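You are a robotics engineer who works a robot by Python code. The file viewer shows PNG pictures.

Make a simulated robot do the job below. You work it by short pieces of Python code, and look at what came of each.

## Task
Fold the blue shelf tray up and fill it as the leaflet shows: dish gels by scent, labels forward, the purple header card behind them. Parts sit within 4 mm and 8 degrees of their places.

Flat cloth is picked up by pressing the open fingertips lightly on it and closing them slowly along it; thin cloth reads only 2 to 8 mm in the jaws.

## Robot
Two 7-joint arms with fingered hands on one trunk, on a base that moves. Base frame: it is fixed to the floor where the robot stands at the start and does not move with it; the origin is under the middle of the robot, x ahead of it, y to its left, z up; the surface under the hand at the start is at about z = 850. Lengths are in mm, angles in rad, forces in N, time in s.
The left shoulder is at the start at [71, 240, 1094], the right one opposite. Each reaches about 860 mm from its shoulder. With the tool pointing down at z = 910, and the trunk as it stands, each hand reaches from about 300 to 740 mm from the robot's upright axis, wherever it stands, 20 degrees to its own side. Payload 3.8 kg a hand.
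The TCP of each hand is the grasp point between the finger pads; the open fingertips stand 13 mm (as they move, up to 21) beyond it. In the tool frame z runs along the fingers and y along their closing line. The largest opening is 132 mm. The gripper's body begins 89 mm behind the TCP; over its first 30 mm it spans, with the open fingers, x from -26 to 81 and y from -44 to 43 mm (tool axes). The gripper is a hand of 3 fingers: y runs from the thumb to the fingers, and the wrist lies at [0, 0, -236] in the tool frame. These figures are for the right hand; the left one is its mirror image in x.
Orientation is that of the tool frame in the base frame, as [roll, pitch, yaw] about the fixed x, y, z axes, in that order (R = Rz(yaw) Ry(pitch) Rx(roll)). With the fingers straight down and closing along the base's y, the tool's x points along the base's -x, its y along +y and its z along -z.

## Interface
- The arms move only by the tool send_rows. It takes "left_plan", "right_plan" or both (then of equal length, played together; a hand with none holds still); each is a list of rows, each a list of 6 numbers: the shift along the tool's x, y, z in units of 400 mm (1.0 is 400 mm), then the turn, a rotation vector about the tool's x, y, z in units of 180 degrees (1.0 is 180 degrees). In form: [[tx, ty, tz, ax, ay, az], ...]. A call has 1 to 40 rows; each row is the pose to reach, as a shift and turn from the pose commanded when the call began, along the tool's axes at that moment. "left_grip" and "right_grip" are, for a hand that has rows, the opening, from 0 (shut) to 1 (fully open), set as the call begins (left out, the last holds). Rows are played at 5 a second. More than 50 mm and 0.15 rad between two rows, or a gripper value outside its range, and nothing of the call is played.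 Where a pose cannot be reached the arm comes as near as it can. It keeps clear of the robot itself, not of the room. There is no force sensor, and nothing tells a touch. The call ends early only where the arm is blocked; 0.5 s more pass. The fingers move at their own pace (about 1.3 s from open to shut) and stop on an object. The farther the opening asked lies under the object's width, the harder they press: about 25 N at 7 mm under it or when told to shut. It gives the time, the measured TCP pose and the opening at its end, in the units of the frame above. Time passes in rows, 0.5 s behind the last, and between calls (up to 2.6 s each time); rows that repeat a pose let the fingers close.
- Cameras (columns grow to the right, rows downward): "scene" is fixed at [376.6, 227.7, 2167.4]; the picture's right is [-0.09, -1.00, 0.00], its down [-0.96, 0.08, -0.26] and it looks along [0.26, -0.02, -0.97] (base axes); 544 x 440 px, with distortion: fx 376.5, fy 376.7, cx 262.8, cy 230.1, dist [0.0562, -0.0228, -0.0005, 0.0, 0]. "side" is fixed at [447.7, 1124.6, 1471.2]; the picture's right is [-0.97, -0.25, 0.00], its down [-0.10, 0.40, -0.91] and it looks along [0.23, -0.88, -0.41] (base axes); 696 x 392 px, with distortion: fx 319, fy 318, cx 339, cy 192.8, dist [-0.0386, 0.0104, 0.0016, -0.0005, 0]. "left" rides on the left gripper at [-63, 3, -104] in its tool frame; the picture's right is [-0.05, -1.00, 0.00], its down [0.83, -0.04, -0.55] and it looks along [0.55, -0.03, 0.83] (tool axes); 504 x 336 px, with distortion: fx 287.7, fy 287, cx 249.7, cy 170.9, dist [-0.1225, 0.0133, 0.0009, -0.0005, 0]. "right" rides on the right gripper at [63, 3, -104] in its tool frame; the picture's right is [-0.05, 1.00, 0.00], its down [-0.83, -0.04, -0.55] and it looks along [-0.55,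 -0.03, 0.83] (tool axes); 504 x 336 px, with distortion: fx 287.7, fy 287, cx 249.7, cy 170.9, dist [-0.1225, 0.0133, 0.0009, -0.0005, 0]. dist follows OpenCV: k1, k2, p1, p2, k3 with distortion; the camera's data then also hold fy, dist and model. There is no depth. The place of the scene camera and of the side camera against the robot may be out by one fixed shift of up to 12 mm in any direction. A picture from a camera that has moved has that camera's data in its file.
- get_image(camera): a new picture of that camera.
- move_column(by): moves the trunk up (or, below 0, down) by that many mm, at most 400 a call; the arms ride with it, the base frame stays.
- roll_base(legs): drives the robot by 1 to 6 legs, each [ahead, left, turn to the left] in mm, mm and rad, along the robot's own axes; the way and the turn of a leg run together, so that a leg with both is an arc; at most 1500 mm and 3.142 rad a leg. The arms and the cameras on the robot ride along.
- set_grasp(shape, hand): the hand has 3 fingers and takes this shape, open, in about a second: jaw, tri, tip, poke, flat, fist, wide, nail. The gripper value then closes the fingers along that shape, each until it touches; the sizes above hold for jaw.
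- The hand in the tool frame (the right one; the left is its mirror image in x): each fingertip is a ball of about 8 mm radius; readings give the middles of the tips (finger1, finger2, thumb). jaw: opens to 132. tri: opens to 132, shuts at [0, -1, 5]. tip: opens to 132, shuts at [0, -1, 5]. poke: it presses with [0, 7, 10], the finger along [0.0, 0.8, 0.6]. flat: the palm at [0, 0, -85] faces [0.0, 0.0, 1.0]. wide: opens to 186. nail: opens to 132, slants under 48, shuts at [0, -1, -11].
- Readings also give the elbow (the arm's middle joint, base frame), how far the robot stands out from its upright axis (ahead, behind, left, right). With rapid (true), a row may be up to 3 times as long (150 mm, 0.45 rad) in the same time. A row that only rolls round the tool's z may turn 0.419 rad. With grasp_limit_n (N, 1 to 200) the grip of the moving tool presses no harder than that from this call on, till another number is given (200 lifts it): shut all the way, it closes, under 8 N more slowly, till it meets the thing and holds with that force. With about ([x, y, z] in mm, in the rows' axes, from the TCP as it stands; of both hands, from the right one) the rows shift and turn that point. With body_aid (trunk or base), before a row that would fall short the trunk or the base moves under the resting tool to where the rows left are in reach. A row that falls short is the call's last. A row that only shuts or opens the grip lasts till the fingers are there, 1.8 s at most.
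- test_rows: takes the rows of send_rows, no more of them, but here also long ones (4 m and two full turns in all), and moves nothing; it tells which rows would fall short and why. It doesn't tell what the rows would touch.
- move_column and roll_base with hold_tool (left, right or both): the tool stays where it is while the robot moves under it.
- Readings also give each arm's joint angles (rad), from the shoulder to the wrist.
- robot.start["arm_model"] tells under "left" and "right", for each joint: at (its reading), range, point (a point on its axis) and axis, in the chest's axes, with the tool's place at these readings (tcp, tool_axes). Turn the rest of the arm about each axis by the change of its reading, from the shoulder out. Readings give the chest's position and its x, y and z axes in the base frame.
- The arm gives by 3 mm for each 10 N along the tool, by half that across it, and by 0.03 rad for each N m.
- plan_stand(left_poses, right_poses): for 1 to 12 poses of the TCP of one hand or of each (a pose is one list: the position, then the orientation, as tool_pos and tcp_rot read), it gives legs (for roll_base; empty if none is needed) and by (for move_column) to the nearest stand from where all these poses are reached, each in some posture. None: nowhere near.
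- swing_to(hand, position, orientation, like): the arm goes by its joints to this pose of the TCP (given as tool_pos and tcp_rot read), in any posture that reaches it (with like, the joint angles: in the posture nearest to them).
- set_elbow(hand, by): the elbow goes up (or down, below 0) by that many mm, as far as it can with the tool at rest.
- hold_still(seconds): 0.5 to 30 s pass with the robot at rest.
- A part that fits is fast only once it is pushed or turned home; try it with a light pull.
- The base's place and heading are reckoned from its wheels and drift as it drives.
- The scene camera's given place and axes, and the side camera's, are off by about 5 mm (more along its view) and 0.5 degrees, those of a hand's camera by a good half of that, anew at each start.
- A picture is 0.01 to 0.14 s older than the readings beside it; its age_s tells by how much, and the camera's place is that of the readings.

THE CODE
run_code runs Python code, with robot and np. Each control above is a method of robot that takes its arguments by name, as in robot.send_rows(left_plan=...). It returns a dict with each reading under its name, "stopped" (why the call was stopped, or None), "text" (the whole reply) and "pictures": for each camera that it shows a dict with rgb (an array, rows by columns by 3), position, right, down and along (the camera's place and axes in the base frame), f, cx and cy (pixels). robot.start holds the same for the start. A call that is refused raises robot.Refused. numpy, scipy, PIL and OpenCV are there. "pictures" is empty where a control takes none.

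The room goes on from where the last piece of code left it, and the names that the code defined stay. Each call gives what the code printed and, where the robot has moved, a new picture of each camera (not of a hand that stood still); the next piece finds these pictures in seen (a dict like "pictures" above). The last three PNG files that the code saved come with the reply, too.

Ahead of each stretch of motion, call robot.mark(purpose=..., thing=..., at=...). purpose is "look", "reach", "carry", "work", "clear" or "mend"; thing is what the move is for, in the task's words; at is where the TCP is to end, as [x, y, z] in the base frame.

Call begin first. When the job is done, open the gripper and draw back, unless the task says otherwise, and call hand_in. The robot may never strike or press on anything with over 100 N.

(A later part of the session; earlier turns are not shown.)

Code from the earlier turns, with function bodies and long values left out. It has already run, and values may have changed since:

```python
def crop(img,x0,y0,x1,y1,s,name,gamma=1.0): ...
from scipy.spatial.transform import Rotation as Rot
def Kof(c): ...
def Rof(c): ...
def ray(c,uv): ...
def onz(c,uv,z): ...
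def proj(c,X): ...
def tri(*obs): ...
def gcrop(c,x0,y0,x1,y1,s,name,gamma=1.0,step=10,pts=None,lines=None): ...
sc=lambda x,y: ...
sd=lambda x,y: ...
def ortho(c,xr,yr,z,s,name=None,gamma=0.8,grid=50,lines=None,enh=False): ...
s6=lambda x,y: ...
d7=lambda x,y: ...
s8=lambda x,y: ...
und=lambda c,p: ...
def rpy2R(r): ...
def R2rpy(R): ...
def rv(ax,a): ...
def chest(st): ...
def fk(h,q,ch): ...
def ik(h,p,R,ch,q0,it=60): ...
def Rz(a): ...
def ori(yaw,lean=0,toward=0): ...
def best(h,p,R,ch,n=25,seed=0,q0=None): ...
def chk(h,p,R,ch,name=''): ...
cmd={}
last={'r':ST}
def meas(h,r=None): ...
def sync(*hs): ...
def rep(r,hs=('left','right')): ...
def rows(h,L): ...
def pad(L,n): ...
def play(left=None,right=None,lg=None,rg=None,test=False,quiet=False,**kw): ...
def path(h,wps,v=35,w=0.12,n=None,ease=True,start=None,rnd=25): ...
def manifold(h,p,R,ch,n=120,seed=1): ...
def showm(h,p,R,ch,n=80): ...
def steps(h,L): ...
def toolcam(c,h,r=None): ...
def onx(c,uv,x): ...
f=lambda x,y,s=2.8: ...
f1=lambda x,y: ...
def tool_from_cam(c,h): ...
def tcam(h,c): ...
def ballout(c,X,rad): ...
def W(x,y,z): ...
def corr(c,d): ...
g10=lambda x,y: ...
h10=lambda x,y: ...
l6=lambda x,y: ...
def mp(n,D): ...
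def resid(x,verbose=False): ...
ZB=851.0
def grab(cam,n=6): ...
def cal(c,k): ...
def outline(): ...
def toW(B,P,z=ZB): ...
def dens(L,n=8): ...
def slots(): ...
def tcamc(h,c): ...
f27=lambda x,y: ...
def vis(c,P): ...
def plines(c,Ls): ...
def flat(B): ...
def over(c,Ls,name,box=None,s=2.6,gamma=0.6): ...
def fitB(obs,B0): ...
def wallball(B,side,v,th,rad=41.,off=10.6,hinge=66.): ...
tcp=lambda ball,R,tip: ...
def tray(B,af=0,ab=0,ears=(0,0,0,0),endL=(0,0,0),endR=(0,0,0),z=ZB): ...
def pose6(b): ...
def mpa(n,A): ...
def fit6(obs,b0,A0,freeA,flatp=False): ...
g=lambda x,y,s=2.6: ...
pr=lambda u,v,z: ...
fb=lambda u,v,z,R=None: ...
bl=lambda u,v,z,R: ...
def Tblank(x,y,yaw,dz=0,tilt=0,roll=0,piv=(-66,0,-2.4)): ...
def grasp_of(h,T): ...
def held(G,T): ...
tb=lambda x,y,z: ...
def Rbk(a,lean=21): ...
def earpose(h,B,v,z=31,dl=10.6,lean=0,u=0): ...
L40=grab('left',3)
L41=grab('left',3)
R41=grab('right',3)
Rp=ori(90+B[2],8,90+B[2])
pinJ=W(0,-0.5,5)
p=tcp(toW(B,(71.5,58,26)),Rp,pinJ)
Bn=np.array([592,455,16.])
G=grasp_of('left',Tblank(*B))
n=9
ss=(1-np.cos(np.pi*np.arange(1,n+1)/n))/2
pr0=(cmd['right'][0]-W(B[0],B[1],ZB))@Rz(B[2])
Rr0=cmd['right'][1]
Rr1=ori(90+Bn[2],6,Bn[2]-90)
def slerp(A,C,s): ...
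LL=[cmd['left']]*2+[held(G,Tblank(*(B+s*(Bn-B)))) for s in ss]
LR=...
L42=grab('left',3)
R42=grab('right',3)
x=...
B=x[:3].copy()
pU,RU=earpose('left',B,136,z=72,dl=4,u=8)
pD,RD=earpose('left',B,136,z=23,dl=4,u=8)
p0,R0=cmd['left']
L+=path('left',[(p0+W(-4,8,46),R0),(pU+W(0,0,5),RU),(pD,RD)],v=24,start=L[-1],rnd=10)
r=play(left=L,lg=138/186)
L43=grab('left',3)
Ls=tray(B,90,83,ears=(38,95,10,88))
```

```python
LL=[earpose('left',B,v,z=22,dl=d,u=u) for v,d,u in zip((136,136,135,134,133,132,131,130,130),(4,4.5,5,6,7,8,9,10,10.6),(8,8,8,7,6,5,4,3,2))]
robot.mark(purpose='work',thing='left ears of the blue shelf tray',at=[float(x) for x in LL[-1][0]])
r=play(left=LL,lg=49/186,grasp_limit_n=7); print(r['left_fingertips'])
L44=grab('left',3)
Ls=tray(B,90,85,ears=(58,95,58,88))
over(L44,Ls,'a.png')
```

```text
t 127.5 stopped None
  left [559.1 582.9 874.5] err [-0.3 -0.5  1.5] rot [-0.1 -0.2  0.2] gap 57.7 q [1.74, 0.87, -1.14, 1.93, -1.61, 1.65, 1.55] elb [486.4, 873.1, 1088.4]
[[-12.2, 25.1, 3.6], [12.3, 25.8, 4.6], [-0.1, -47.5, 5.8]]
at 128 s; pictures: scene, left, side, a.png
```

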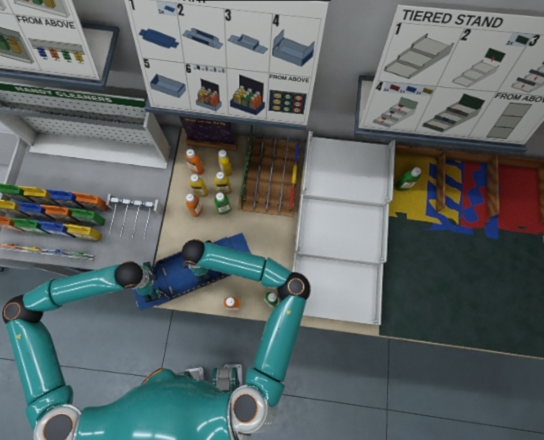

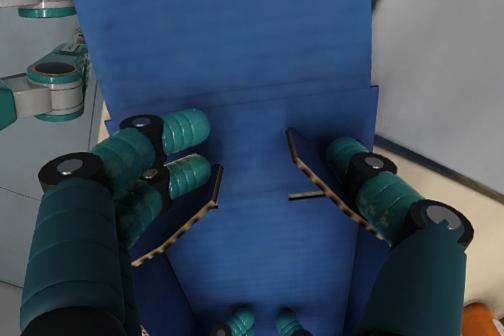

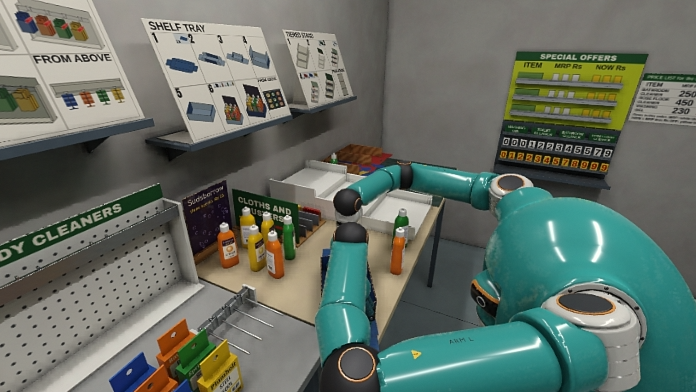

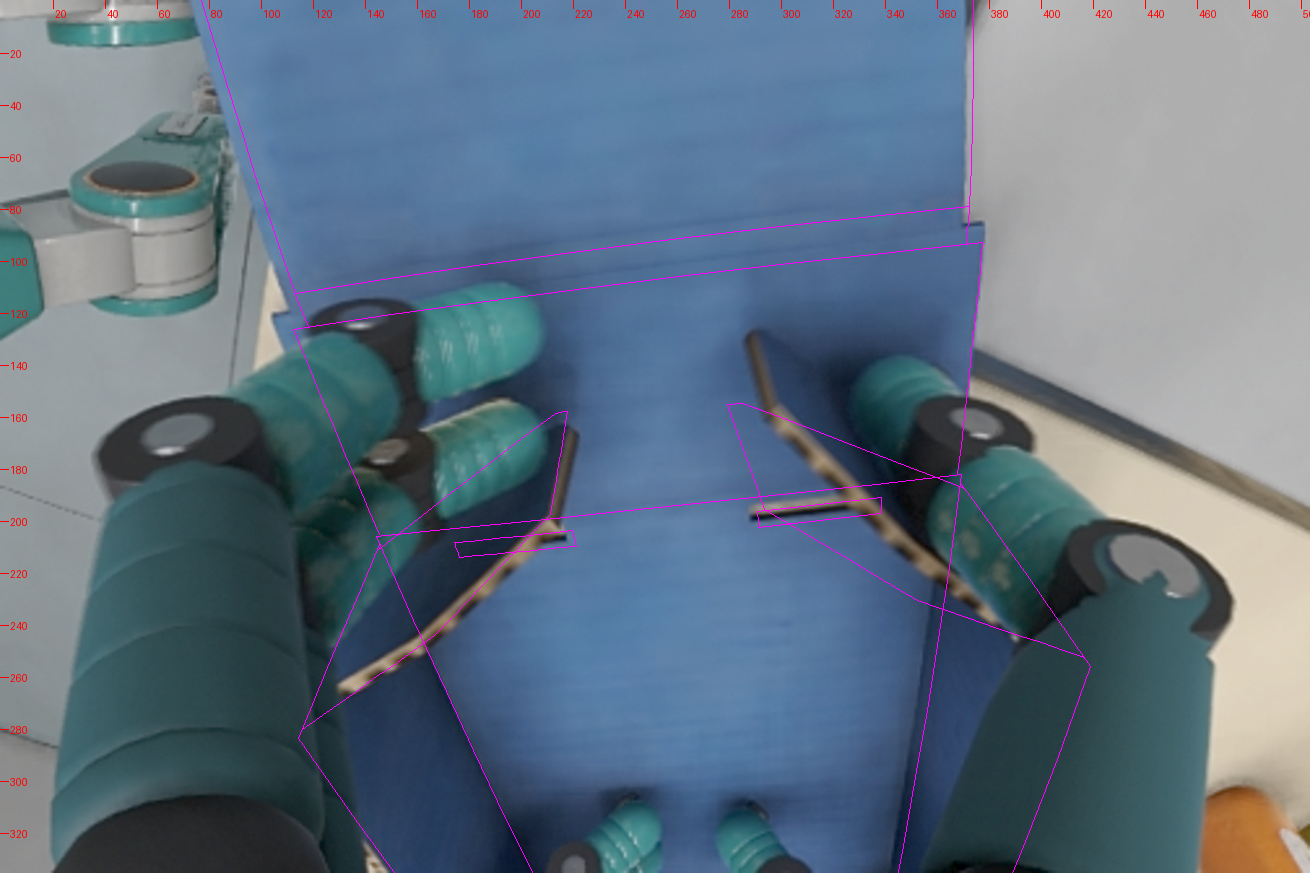

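```python
LR=[(cmd['right'][0]-W(0,0,2),cmd['right'][1])]
LL=[earpose('left',B,v,z=z,dl=d,u=u) for v,d,u,z in zip((132,134,135,135,134,133,131),(11,12,12,12,12,12,12),(1,0,-1,-2,-2,-2,-2),(23,25,27,29,31,32,33))]
r=play(left=LL,right=LR,lg=46/186,grasp_limit_n=14); print(r['left_fingertips'],r['right_fingertips'])
L45=grab('left',3)
Ls=tray(B,95,92,ears=(58,95,58,88))
over(L45,Ls,'a.png')
```

```text
t 129.9 stopped None
  left [555.1 583.7 883.6] err [-0.3  0.5 -0.4] rot [-0.  -0.1  0.1] gap 45.7 q [1.76, 0.88, -1.13, 1.94, -1.59, 1.66, 1.54] elb [489.4, 872.6, 1092.9]
  right [601.6 426.5 868.1] err [ 1.3  0.3 12.6] rot [-0.6 -0.3 -0.2] gap 16.2 q [1.73, 0.92, -1.15, 1.78, 1.58, -1.54, -2.18] elb [481.2, 132.1, 1090.4]
[[-11.3, 30.0, 5.1], [11.5, 31.6, 5.7], [0.0, -30.7, 3.7]] [[12.7, 16.2, 5.5], [-12.0, 15.0, 5.1], [0.4, -17.6, 3.6]]
at 130 s; pictures: scene, left, side, a.png
```

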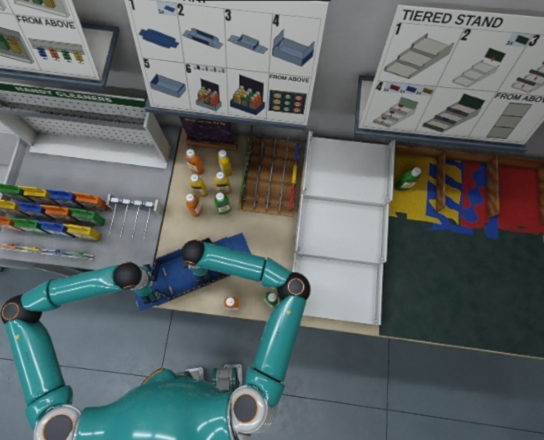

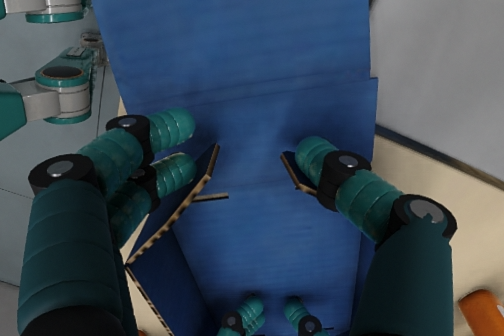

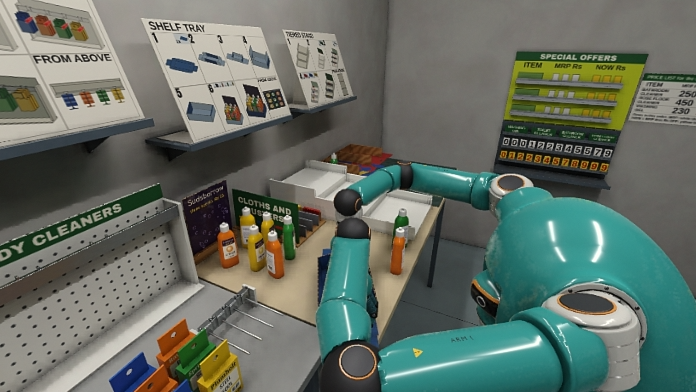

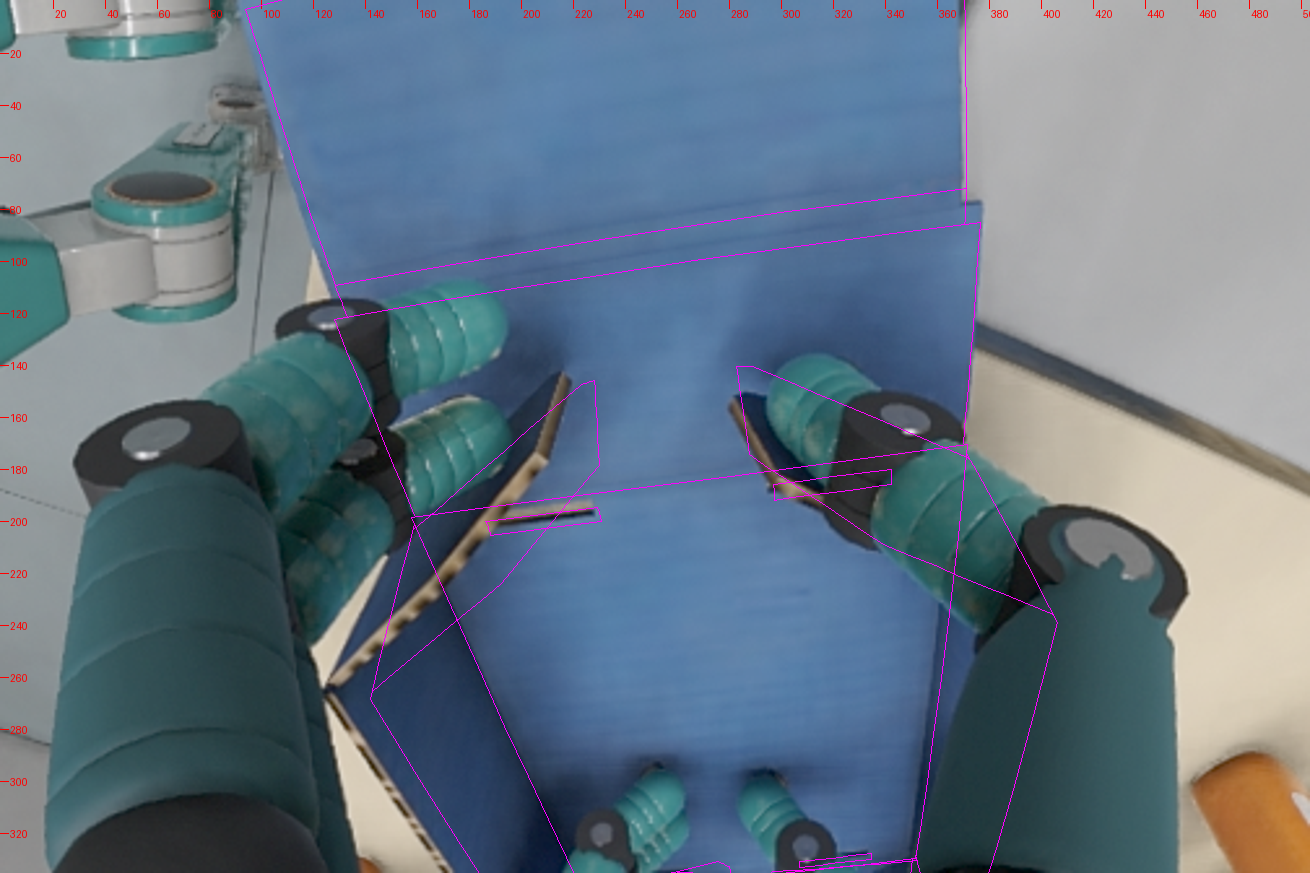

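```python
vs2=[127,121,114,106,98,90,82,75,69,64,60,57,56,56]
LL=[earpose('left',B,v,z=z,dl=10.6,u=u) for v,z,u in zip(vs2,(33,33,33,32,31,30,29,29,29,29,29,29,29,29),(-2,-2,-2,-1.5,-1,-.5,0,0,0,0,0,0,0,0))]
robot.mark(purpose='work',thing='left ears of the blue shelf tray',at=[float(x) for x in LL[-1][0]])
r=play(left=LL,lg=49/186,grasp_limit_n=200); print(r['left_fingertips'])
L46=grab('left',3); R46=grab('right',3)
Ls=tray(B,82,78,ears=(155,95,155,88))
over(L46,Ls,'a.png'); over(R46,Ls,'b.png')
```

```text
t 132.8 stopped None
  left [580.4 511.9 880.2] err [ 0.4 -0.4  0.2] rot [-0.1 -0.2 -0.3] gap 48.9 q [1.83, 0.66, -1.18, 1.7, -1.62, 1.65, 1.54] elb [509.5, 799.7, 1091.8]
[[-12.0, 31.9, 4.9], [11.9, 32.5, 5.3], [-0.2, -32.8, 4.2]]
at 133 s; pictures: scene, left, side, a.png, b.png
```

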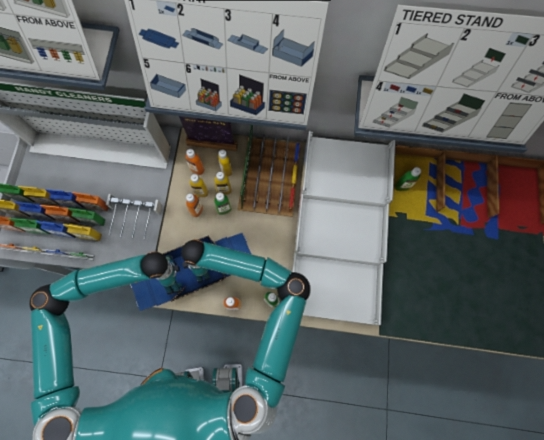

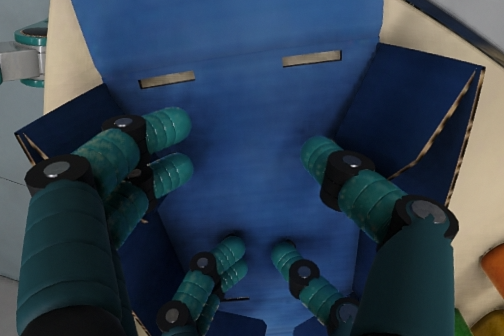

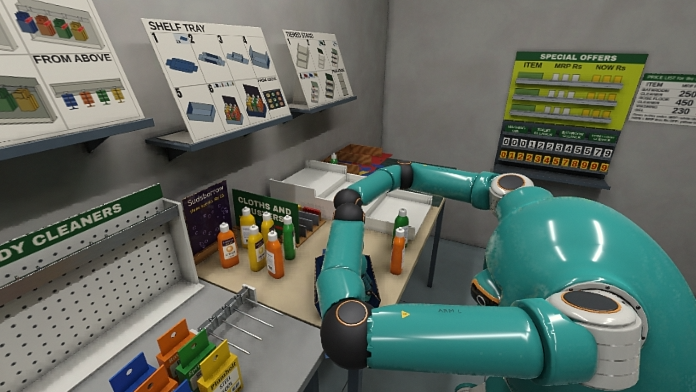

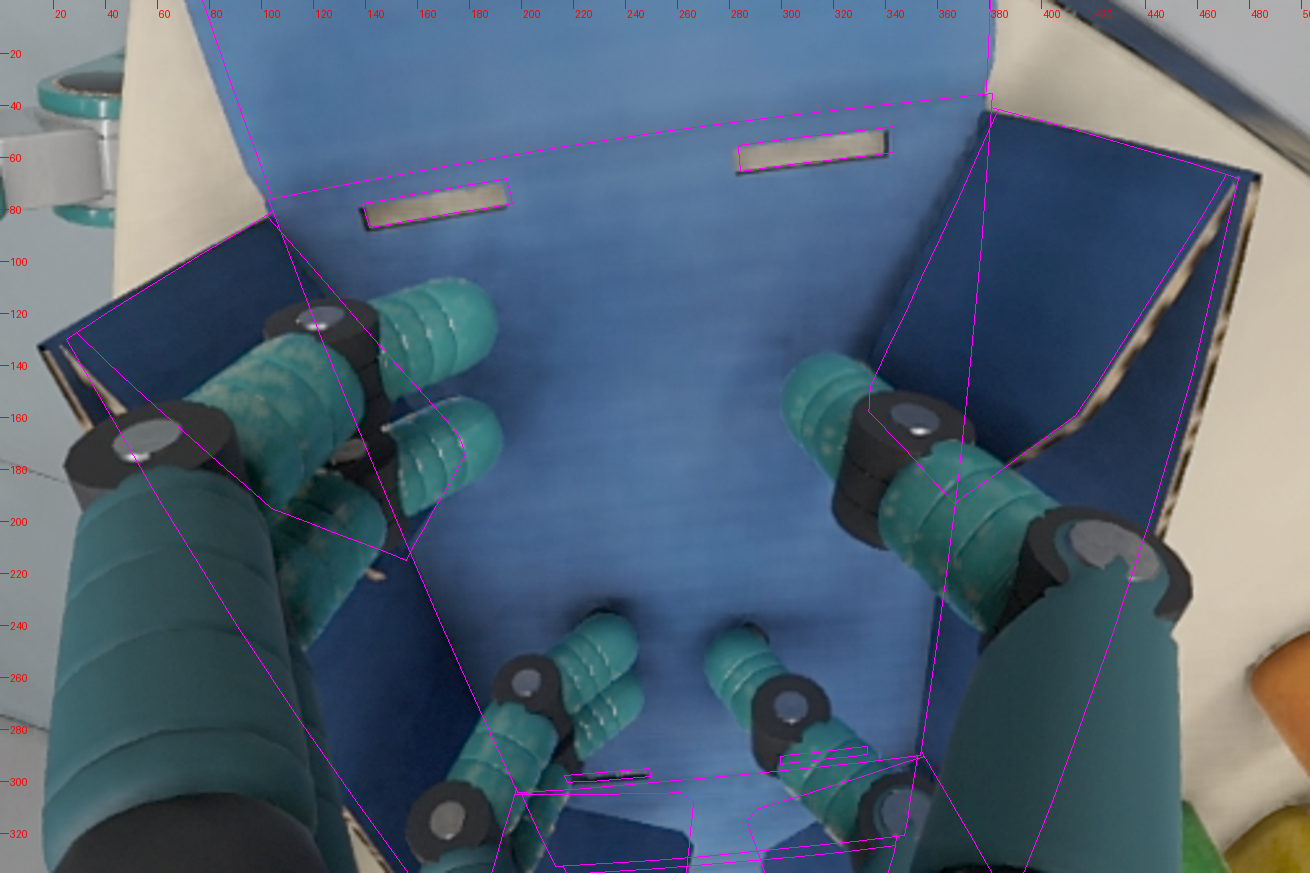

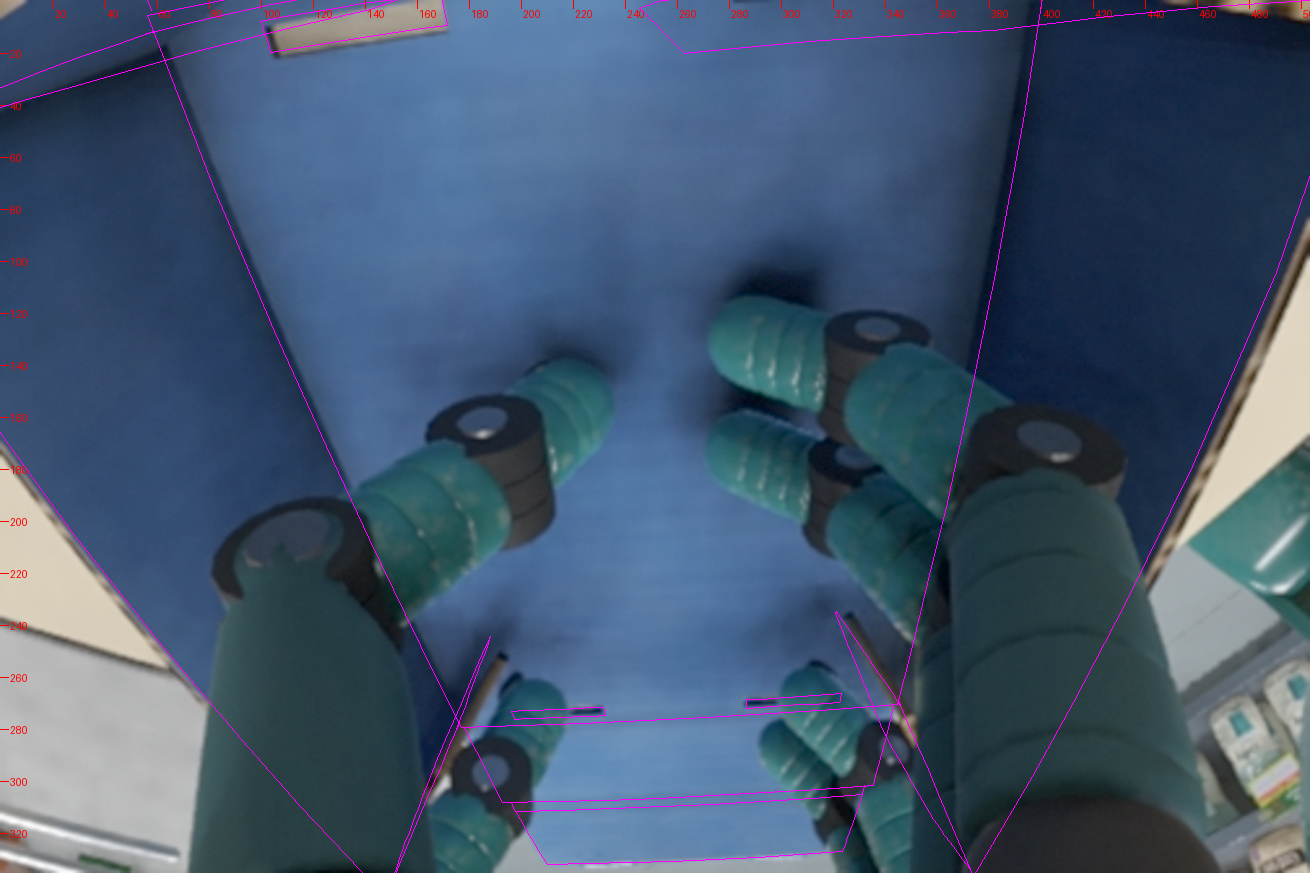

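```python
def toolray(side,uv):
    s=-1 if side=='left' else 1
    if side=='left': c=dict(position=W(-63,3,-104),right=W(-0.05,-1,0),down=W(.83,-.04,-.55),along=W(.55,-.03,.83))
    else: c=dict(position=W(63,3,-104),right=W(-0.05,1,0),down=W(-.83,-.04,-.55),along=W(-.55,-.03,.83))
    for k in ('right','down','along'): c[k]=c[k]/np.linalg.norm(c[k])
    for k in ('f','fy','cx','cy','dist'): c[k]=L46[k]
    d=ray(c,uv); d=np.array(d).reshape(-1)[-3:]
    t=(s*10.5-c['position'][0])/d[0]; return c['position']+t*d
for nm,side,a,b in (('jaw48','left',(915,417),(1115,548)),('jaw134','left',(1131,438),(1160,568)),('jaw0','left',(785,409),(997,517)),('jaw17','right',(486,422),(293,535)),('nail47','right',(320,441),(150,587)),('nail0','left',(856,424),(1083,538)),('nail64','left',(988,438),(1200,588))):
    print(nm,toolray(side,g(*a)),toolray(side,g(*b)))
```

```text
jaw48 [-10.5 -37.5 -14.6] [-10.5 -53.7 -42.2]
jaw134 [-10.5 -70.  -17.5] [-10.5 -57.7 -45.6]
jaw0 [-10.5 -18.7 -14.1] [-10.5 -40.9 -37. ]
jaw17 [ 10.5 -22.3 -17.2] [ 10.5 -40.7 -40.3]
nail47 [ 10.5 -45.1 -20.3] [ 10.5 -54.4 -48.7]
nail0 [-10.5 -28.2 -17.3] [-10.5 -50.4 -40.6]
nail64 [-10.5 -46.7 -19.4] [-10.5 -61.  -48.9]
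at 133 s; pictures: none, as the robot has not moved
```

```python
tipF=W(0,30.5,-11)
def endR(h,lam,B_=None):
    b=B if B_ is None else B_
    return ori(b[2],lam,b[2]+(90 if h=='left' else -90))
def endpose(h,v,z,lam,tip,u=0):
    R=endR(h,lam); return tcp(toW(B,(u,v*(1 if h=='left' else -1),z)),R,tip),R
pre=endpose('left',228,42,28,tipF); hk=endpose('left',197,-13.5,28,tipF)
print(pre[0],hk[0])
ch=chest(last['r'])
for nm,q in (('pre',pre),('hook',hk),('up',endpose('left',109,92,28,tipF)),('flat',endpose('left',62,66,15,tipF)),('end',endpose('left',109,14,0,tipF))): chk('left',*q,ch,nm)
p0,R0=cmd['left']
L=[(p0,R0),earpose('left',B,58,z=33)]
L+=path('left',[earpose('left',B,72,z=78),(toW(B,(0,120,84)),slerp(R0,pre[1],0.35)),pre],v=32,w=0.135,start=L[-1],rnd=12); print(len(L),steps('left',L))
play(left=L,test=True)
robot.mark(purpose='reach',thing='left end wall of the blue shelf tray',at=[float(x) for x in hk[0]])
r=play(left=L,lg=10/186)
r=robot.set_grasp(shape='nail',hand='left'); last['r']=r
L47=grab('left',3); R47=grab('right',3); S47=grab('scene',3)
Ls=tray(B,84,78,ears=(90,90,85,88))
over(L47,Ls,'a.png'); over(R47,Ls,'b.png'); ortho(S47,(450,760),(250,700),ZB+48,2.6,'c.png',lines=Ls)
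```

```text
[538.2 639.6 897.6] [547.6 610.1 842.1]
pre left margin 0.27 [1.12, 1.18, -0.5, 2.25, -1.63, 1.39, -0.07] elbow [ 370.8  998.1 1018.7] wrist [ 504.4  745.3 1106.3]
hook left margin 0.32 [1.08, 1.05, -0.62, 2.19, -1.82, 1.36, -0.07] elbow [380.3 973.3 978. ] wrist [ 513.8  715.8 1050.8]
up left margin 0.47 [1.53, 0.89, -0.74, 2.04, -1.69, 1.47, 0.13] elbow [ 465.4  899.3 1045.2] wrist [ 540.6  632.  1156.3]
flat left margin 0.62 [1.88, 0.77, -1.2, 1.8, -1.58, 1.38, 0.18] elbow [ 500.6  829.6 1120.7] wrist [ 570.1  539.6 1142.6]
end left margin 0.45 [1.83, 0.72, -1.27, 1.76, -1.61, 1.56, 0.17] elbow [ 503.3  818.4 1096.1] wrist [ 573.9  527.8 1090.4]
17 (np.float64(23.94958408112347), 0.12693538697515205)
every row is in reach
left fingertips at the last pose, as now bent (base frame): [[541.0, 668.0, 879.0], [518.0, 661.0, 878.0], [547.0, 610.0, 910.0]]
t 136.7 stopped None
  left [537.  640.8 898.8] err [-1.2  1.2  1.2] rot [ 0.1 -0.2  0. ] gap 10.2 q [1.4, 1.39, -0.88, 2.27, -1.53, 1.11, -0.06] elb [369.8, 1013.9, 1095.5]
at 138 s; pictures: scene, left, side, a.png, b.png, c.png
```

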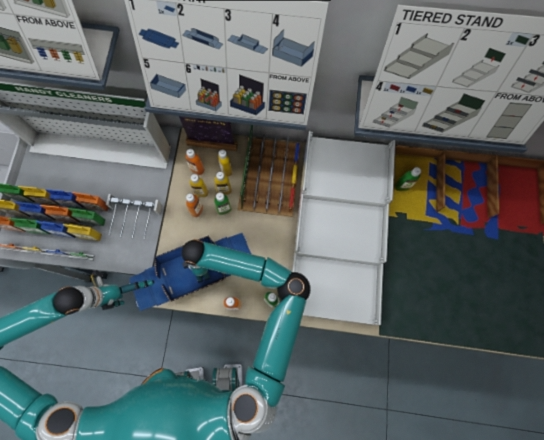

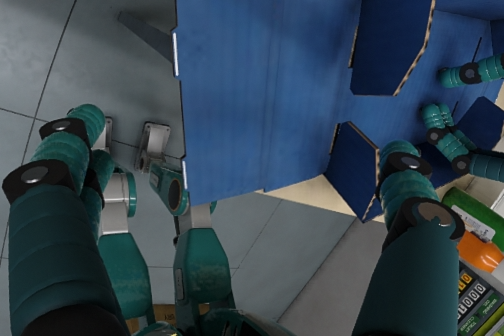

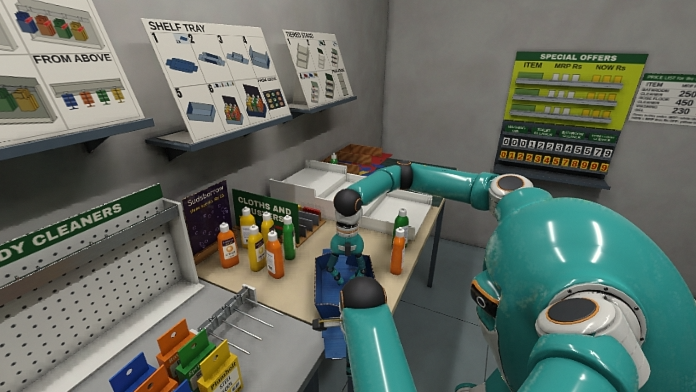

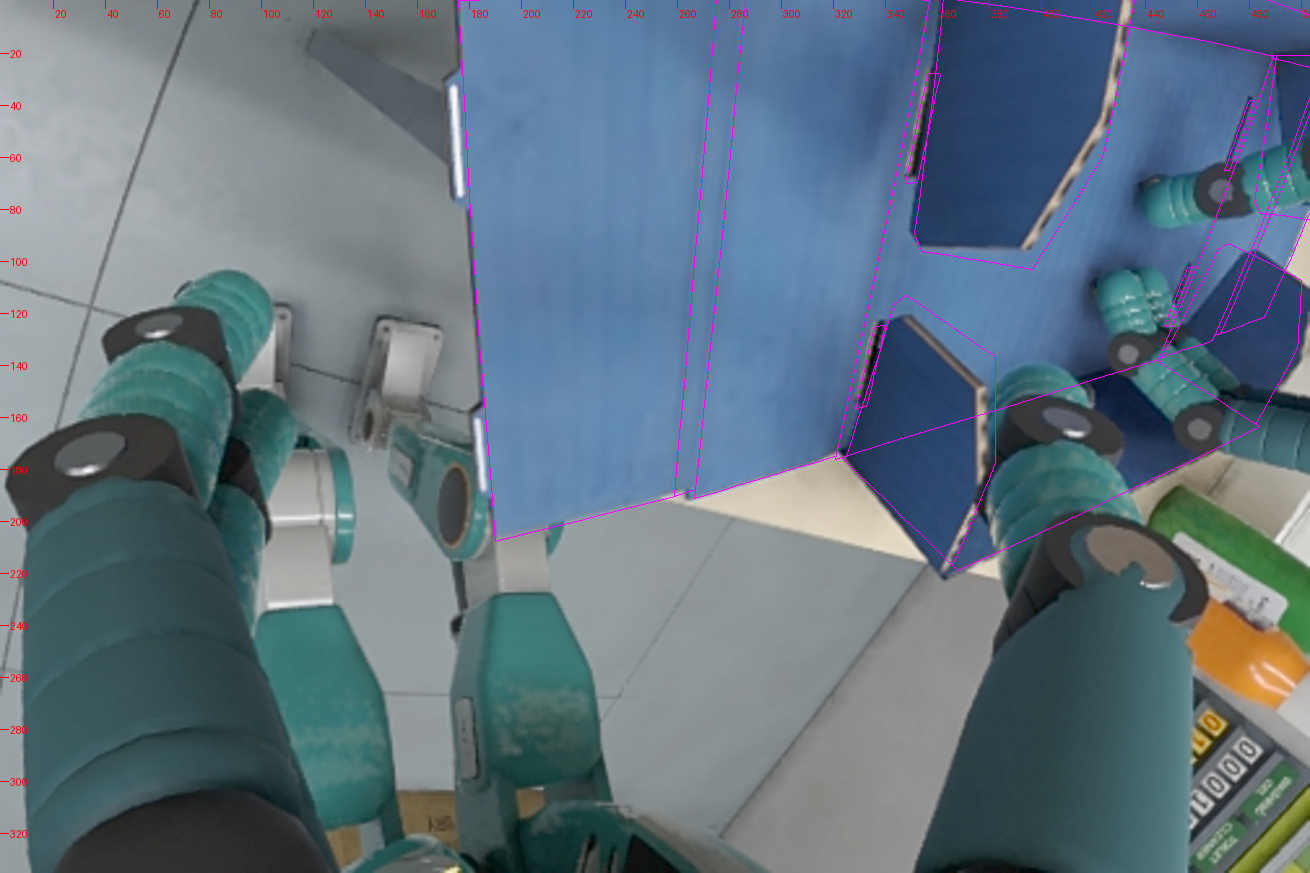

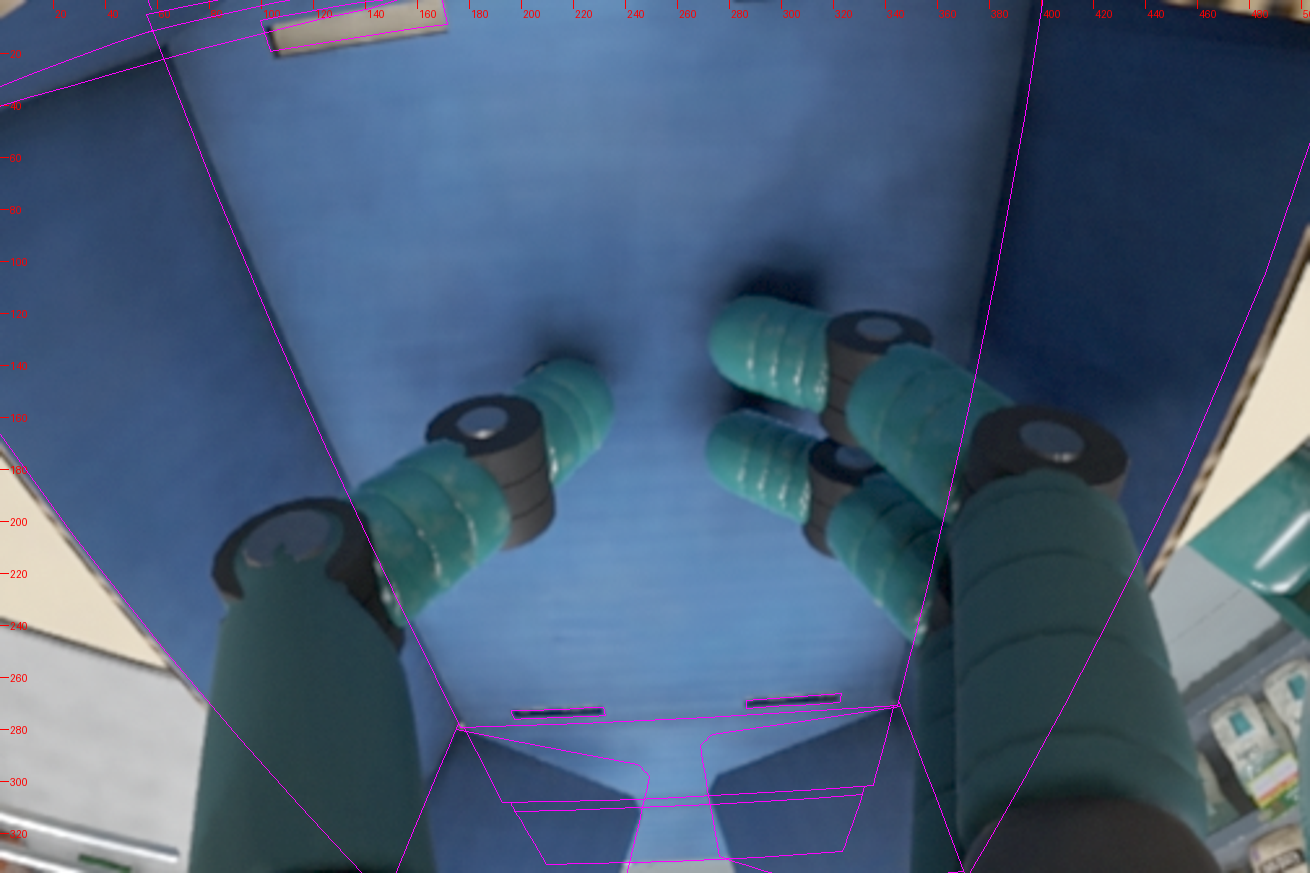

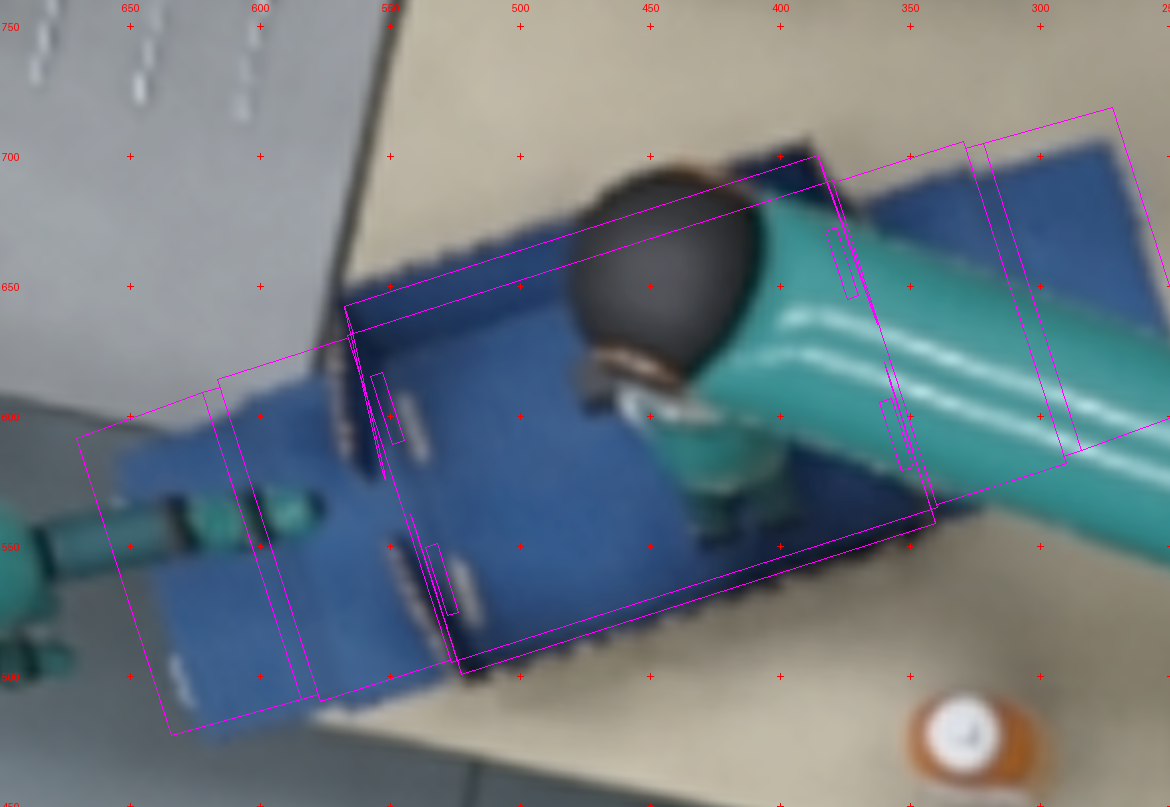

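```python
def liftball(phi,rad,off=10.4):
    t=np.radians(phi); return 98.5+rad*np.cos(t)+off*np.sin(t), rad*np.sin(t)-off*np.cos(t)
L=path('left',[endpose('left',227,-14.5,28,tipF),endpose('left',198,-14.5,28,tipF)],v=15,rnd=7)
print(len(L),steps('left',L))
for q,Rq in L: print((q+Rq@tipF-W(B[0],B[1],ZB))@Rz(B[2]),end=' ')
r=play(left=L,lg=45/132,quiet=True); print(r['left_fingertips'])
L48=grab('left',2)
L=[endpose('left',*liftball(ph,rad),28,tipF) for ph,rad in ((0,99),(4,99),(10,99),(17,99),(25,98.5),(33,98),(41,97),(47,96),(50,96))]
robot.mark(purpose='work',thing='left end wall of the blue shelf tray',at=[float(x) for x in endpose('left',109,92,28,tipF)[0]])
r=play(left=L); print(r['left_fingertips'])
L49=grab('left',3); R49=grab('right',3)
over(L48,tray(B,80,75,ears=(82,90,82,88)),'a.png')
Ls=tray(B,80,75,ears=(82,90,82,88),endL=(50,0,0))
over(L49,Ls,'b.png'); over(R49,Ls,'c.png')
```

```text
8 (np.float64(13.941327844880146), 3.72644090404488e-16)
[  0.  227.9  36.4] [ -0.  227.7  25.3] [  0.  227.5  11.3] [  0.  227.2  -2.6] [  0.  223.9 -13.5] [  0.  210.6 -14.5] [ -0.  201.4 -14.5] [ -0.  198.  -14.5] [[-12.1, 28.0, -11.7], [12.8, 28.1, -11.9], [0.2, -31.4, -9.8]]
t 142.0 stopped None
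  left [556.1 583.2 923.8] err [-0.3  0.5  1.3] rot [ 0.1 -0.1  0.1] gap 43.7 q [1.54, 1.19, -0.91, 2.18, -1.58, 1.23, 0.08] elb [426.0, 966.6, 1088.8]
[[-12.5, 30.9, -10.5], [12.1, 30.6, -9.5], [-0.2, -31.5, -11.6]]
at 142 s; pictures: scene, left, side, a.png, b.png, c.png
```

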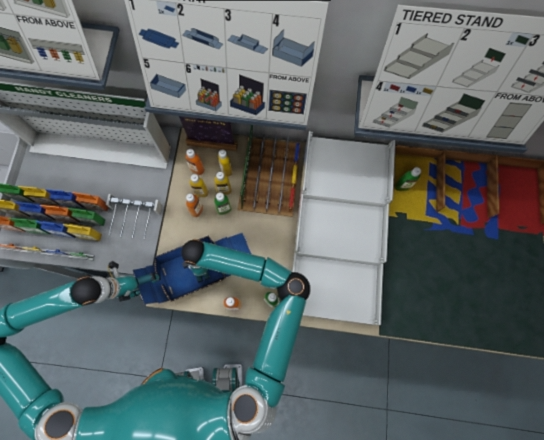

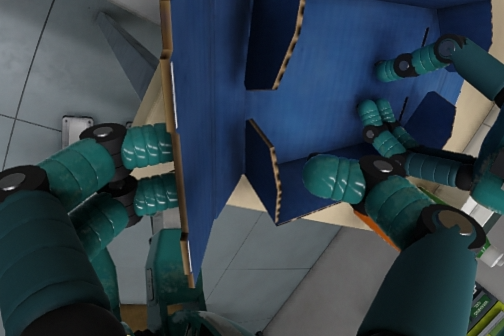

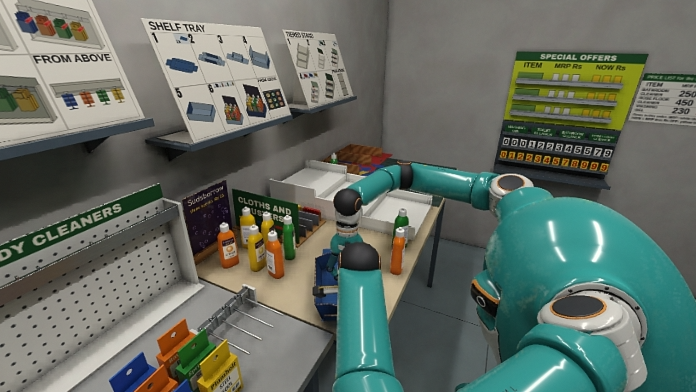

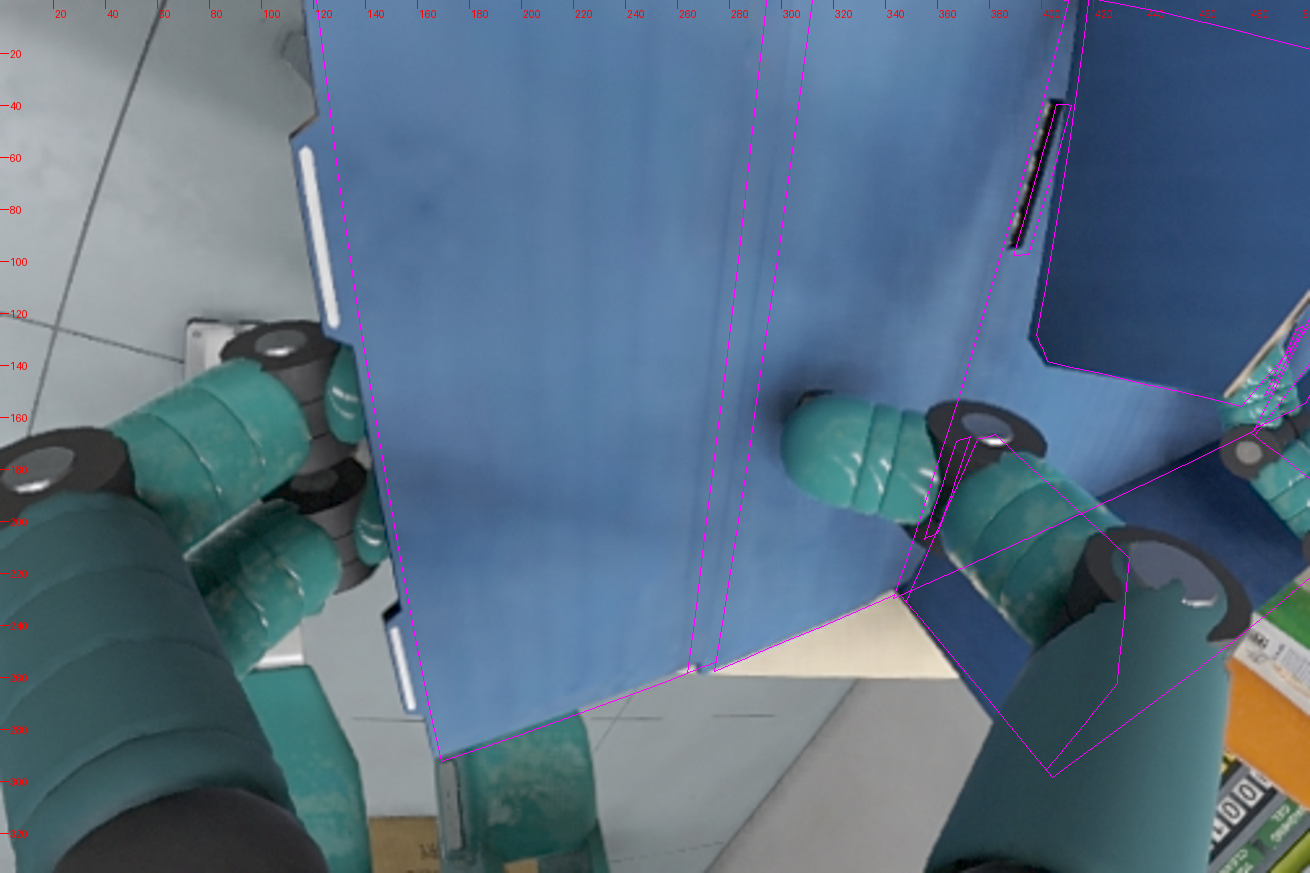

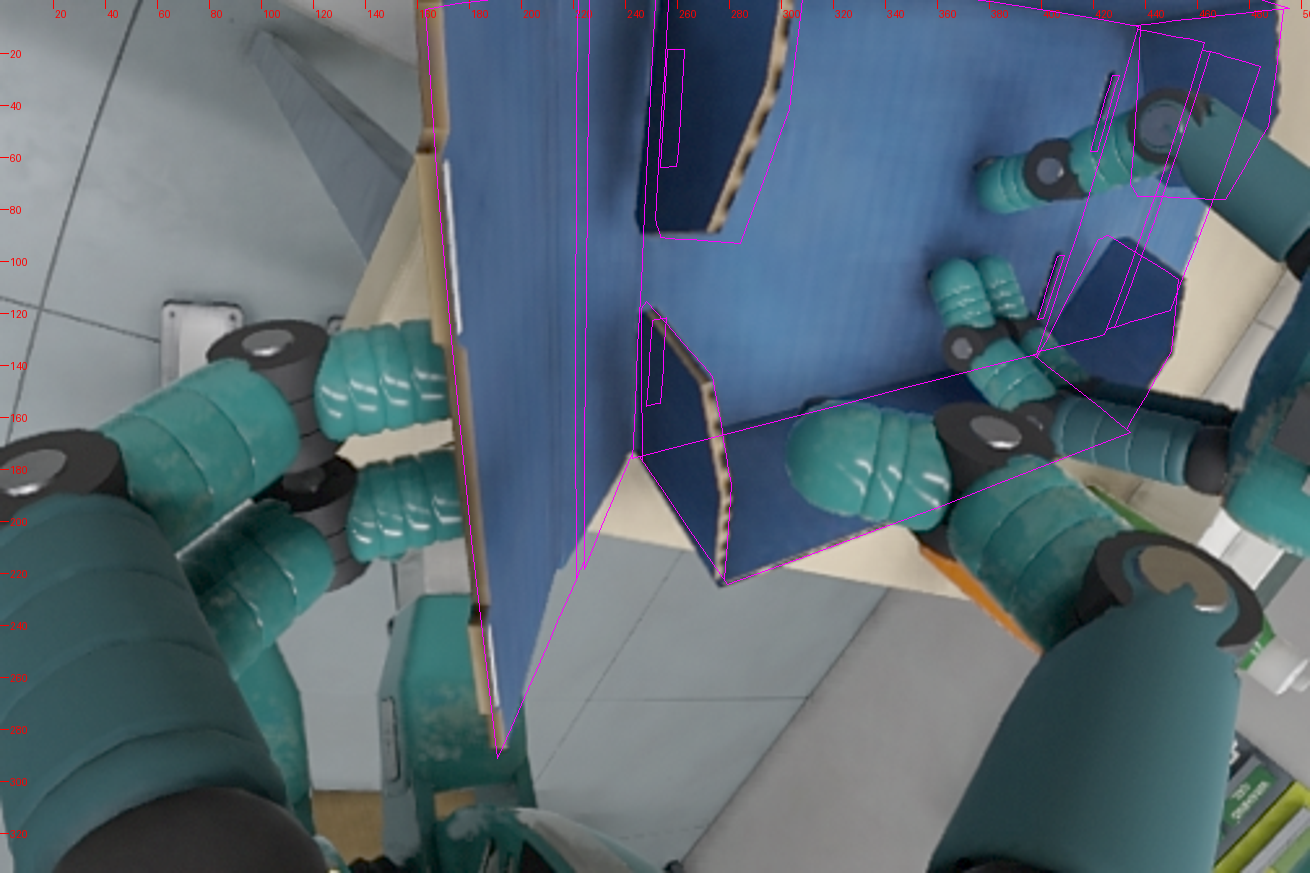

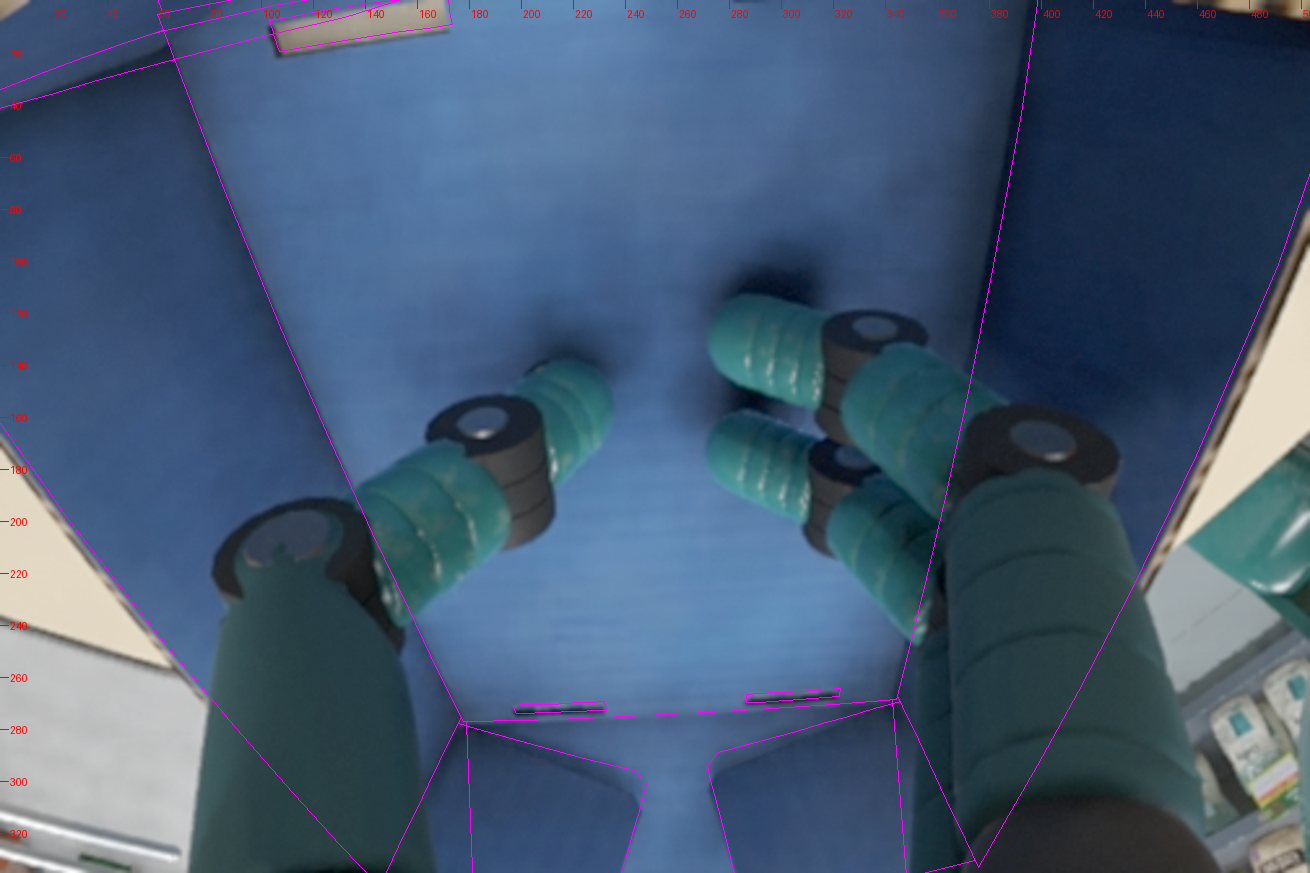

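```python
tipF20=W(0,18,-11)
pts=[liftball(ph,rad) for ph,rad in ((57,95.5),(64,95),(71,94),(78,93),(85,92),(91,91.5))]+[(98,92),(90,92),(84,91),(80,90),(78,89)]
L=[endpose('left',v,z,28,tipF20) for v,z in pts]; print(np.round(pts,0).tolist(),steps('left',L))
play(left=L,test=True)
r=play(left=L,lg=20/132); print(r['left_fingertips'])
L50=grab('left',3); R50=grab('right',3); D50=grab('side',3)
Ls=tray(B,80,75,ears=(88,90,88,88),endL=(88,24,24))
over(L50,Ls,'a.png'); over(R50,Ls,'b.png'); over(D50,Ls,'c.png',box=(290,230,410,360),s=8)
```

```text
[[159.0, 74.0], [149.0, 81.0], [139.0, 85.0], [128.0, 89.0], [117.0, 91.0], [107.0, 92.0], [98.0, 92.0], [90.0, 92.0], [84.0, 91.0], [80.0, 90.0], [78.0, 89.0]] (np.float64(11.655258631782795), 0.0)
every row is in reach
left fingertips at the last pose, as now bent (base frame): [[581.0, 541.0, 934.0], [559.0, 534.0, 934.0], [587.0, 485.0, 965.0]]
t 144.7 stopped None
  left [577.5 508.7 940.2] err [-3.   1.4  1.5] rot [ 0.1 -0.1  0.1] gap 20.9 q [1.68, 0.94, -0.96, 2.02, -1.64, 1.3, 0.17] elb [476.4, 900.4, 1088.3]
[[-11.7, 17.0, -11.2], [11.9, 18.0, -11.5], [-0.5, -19.1, -11.6]]
at 145 s; pictures: scene, left, side, a.png, b.png, c.png
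```

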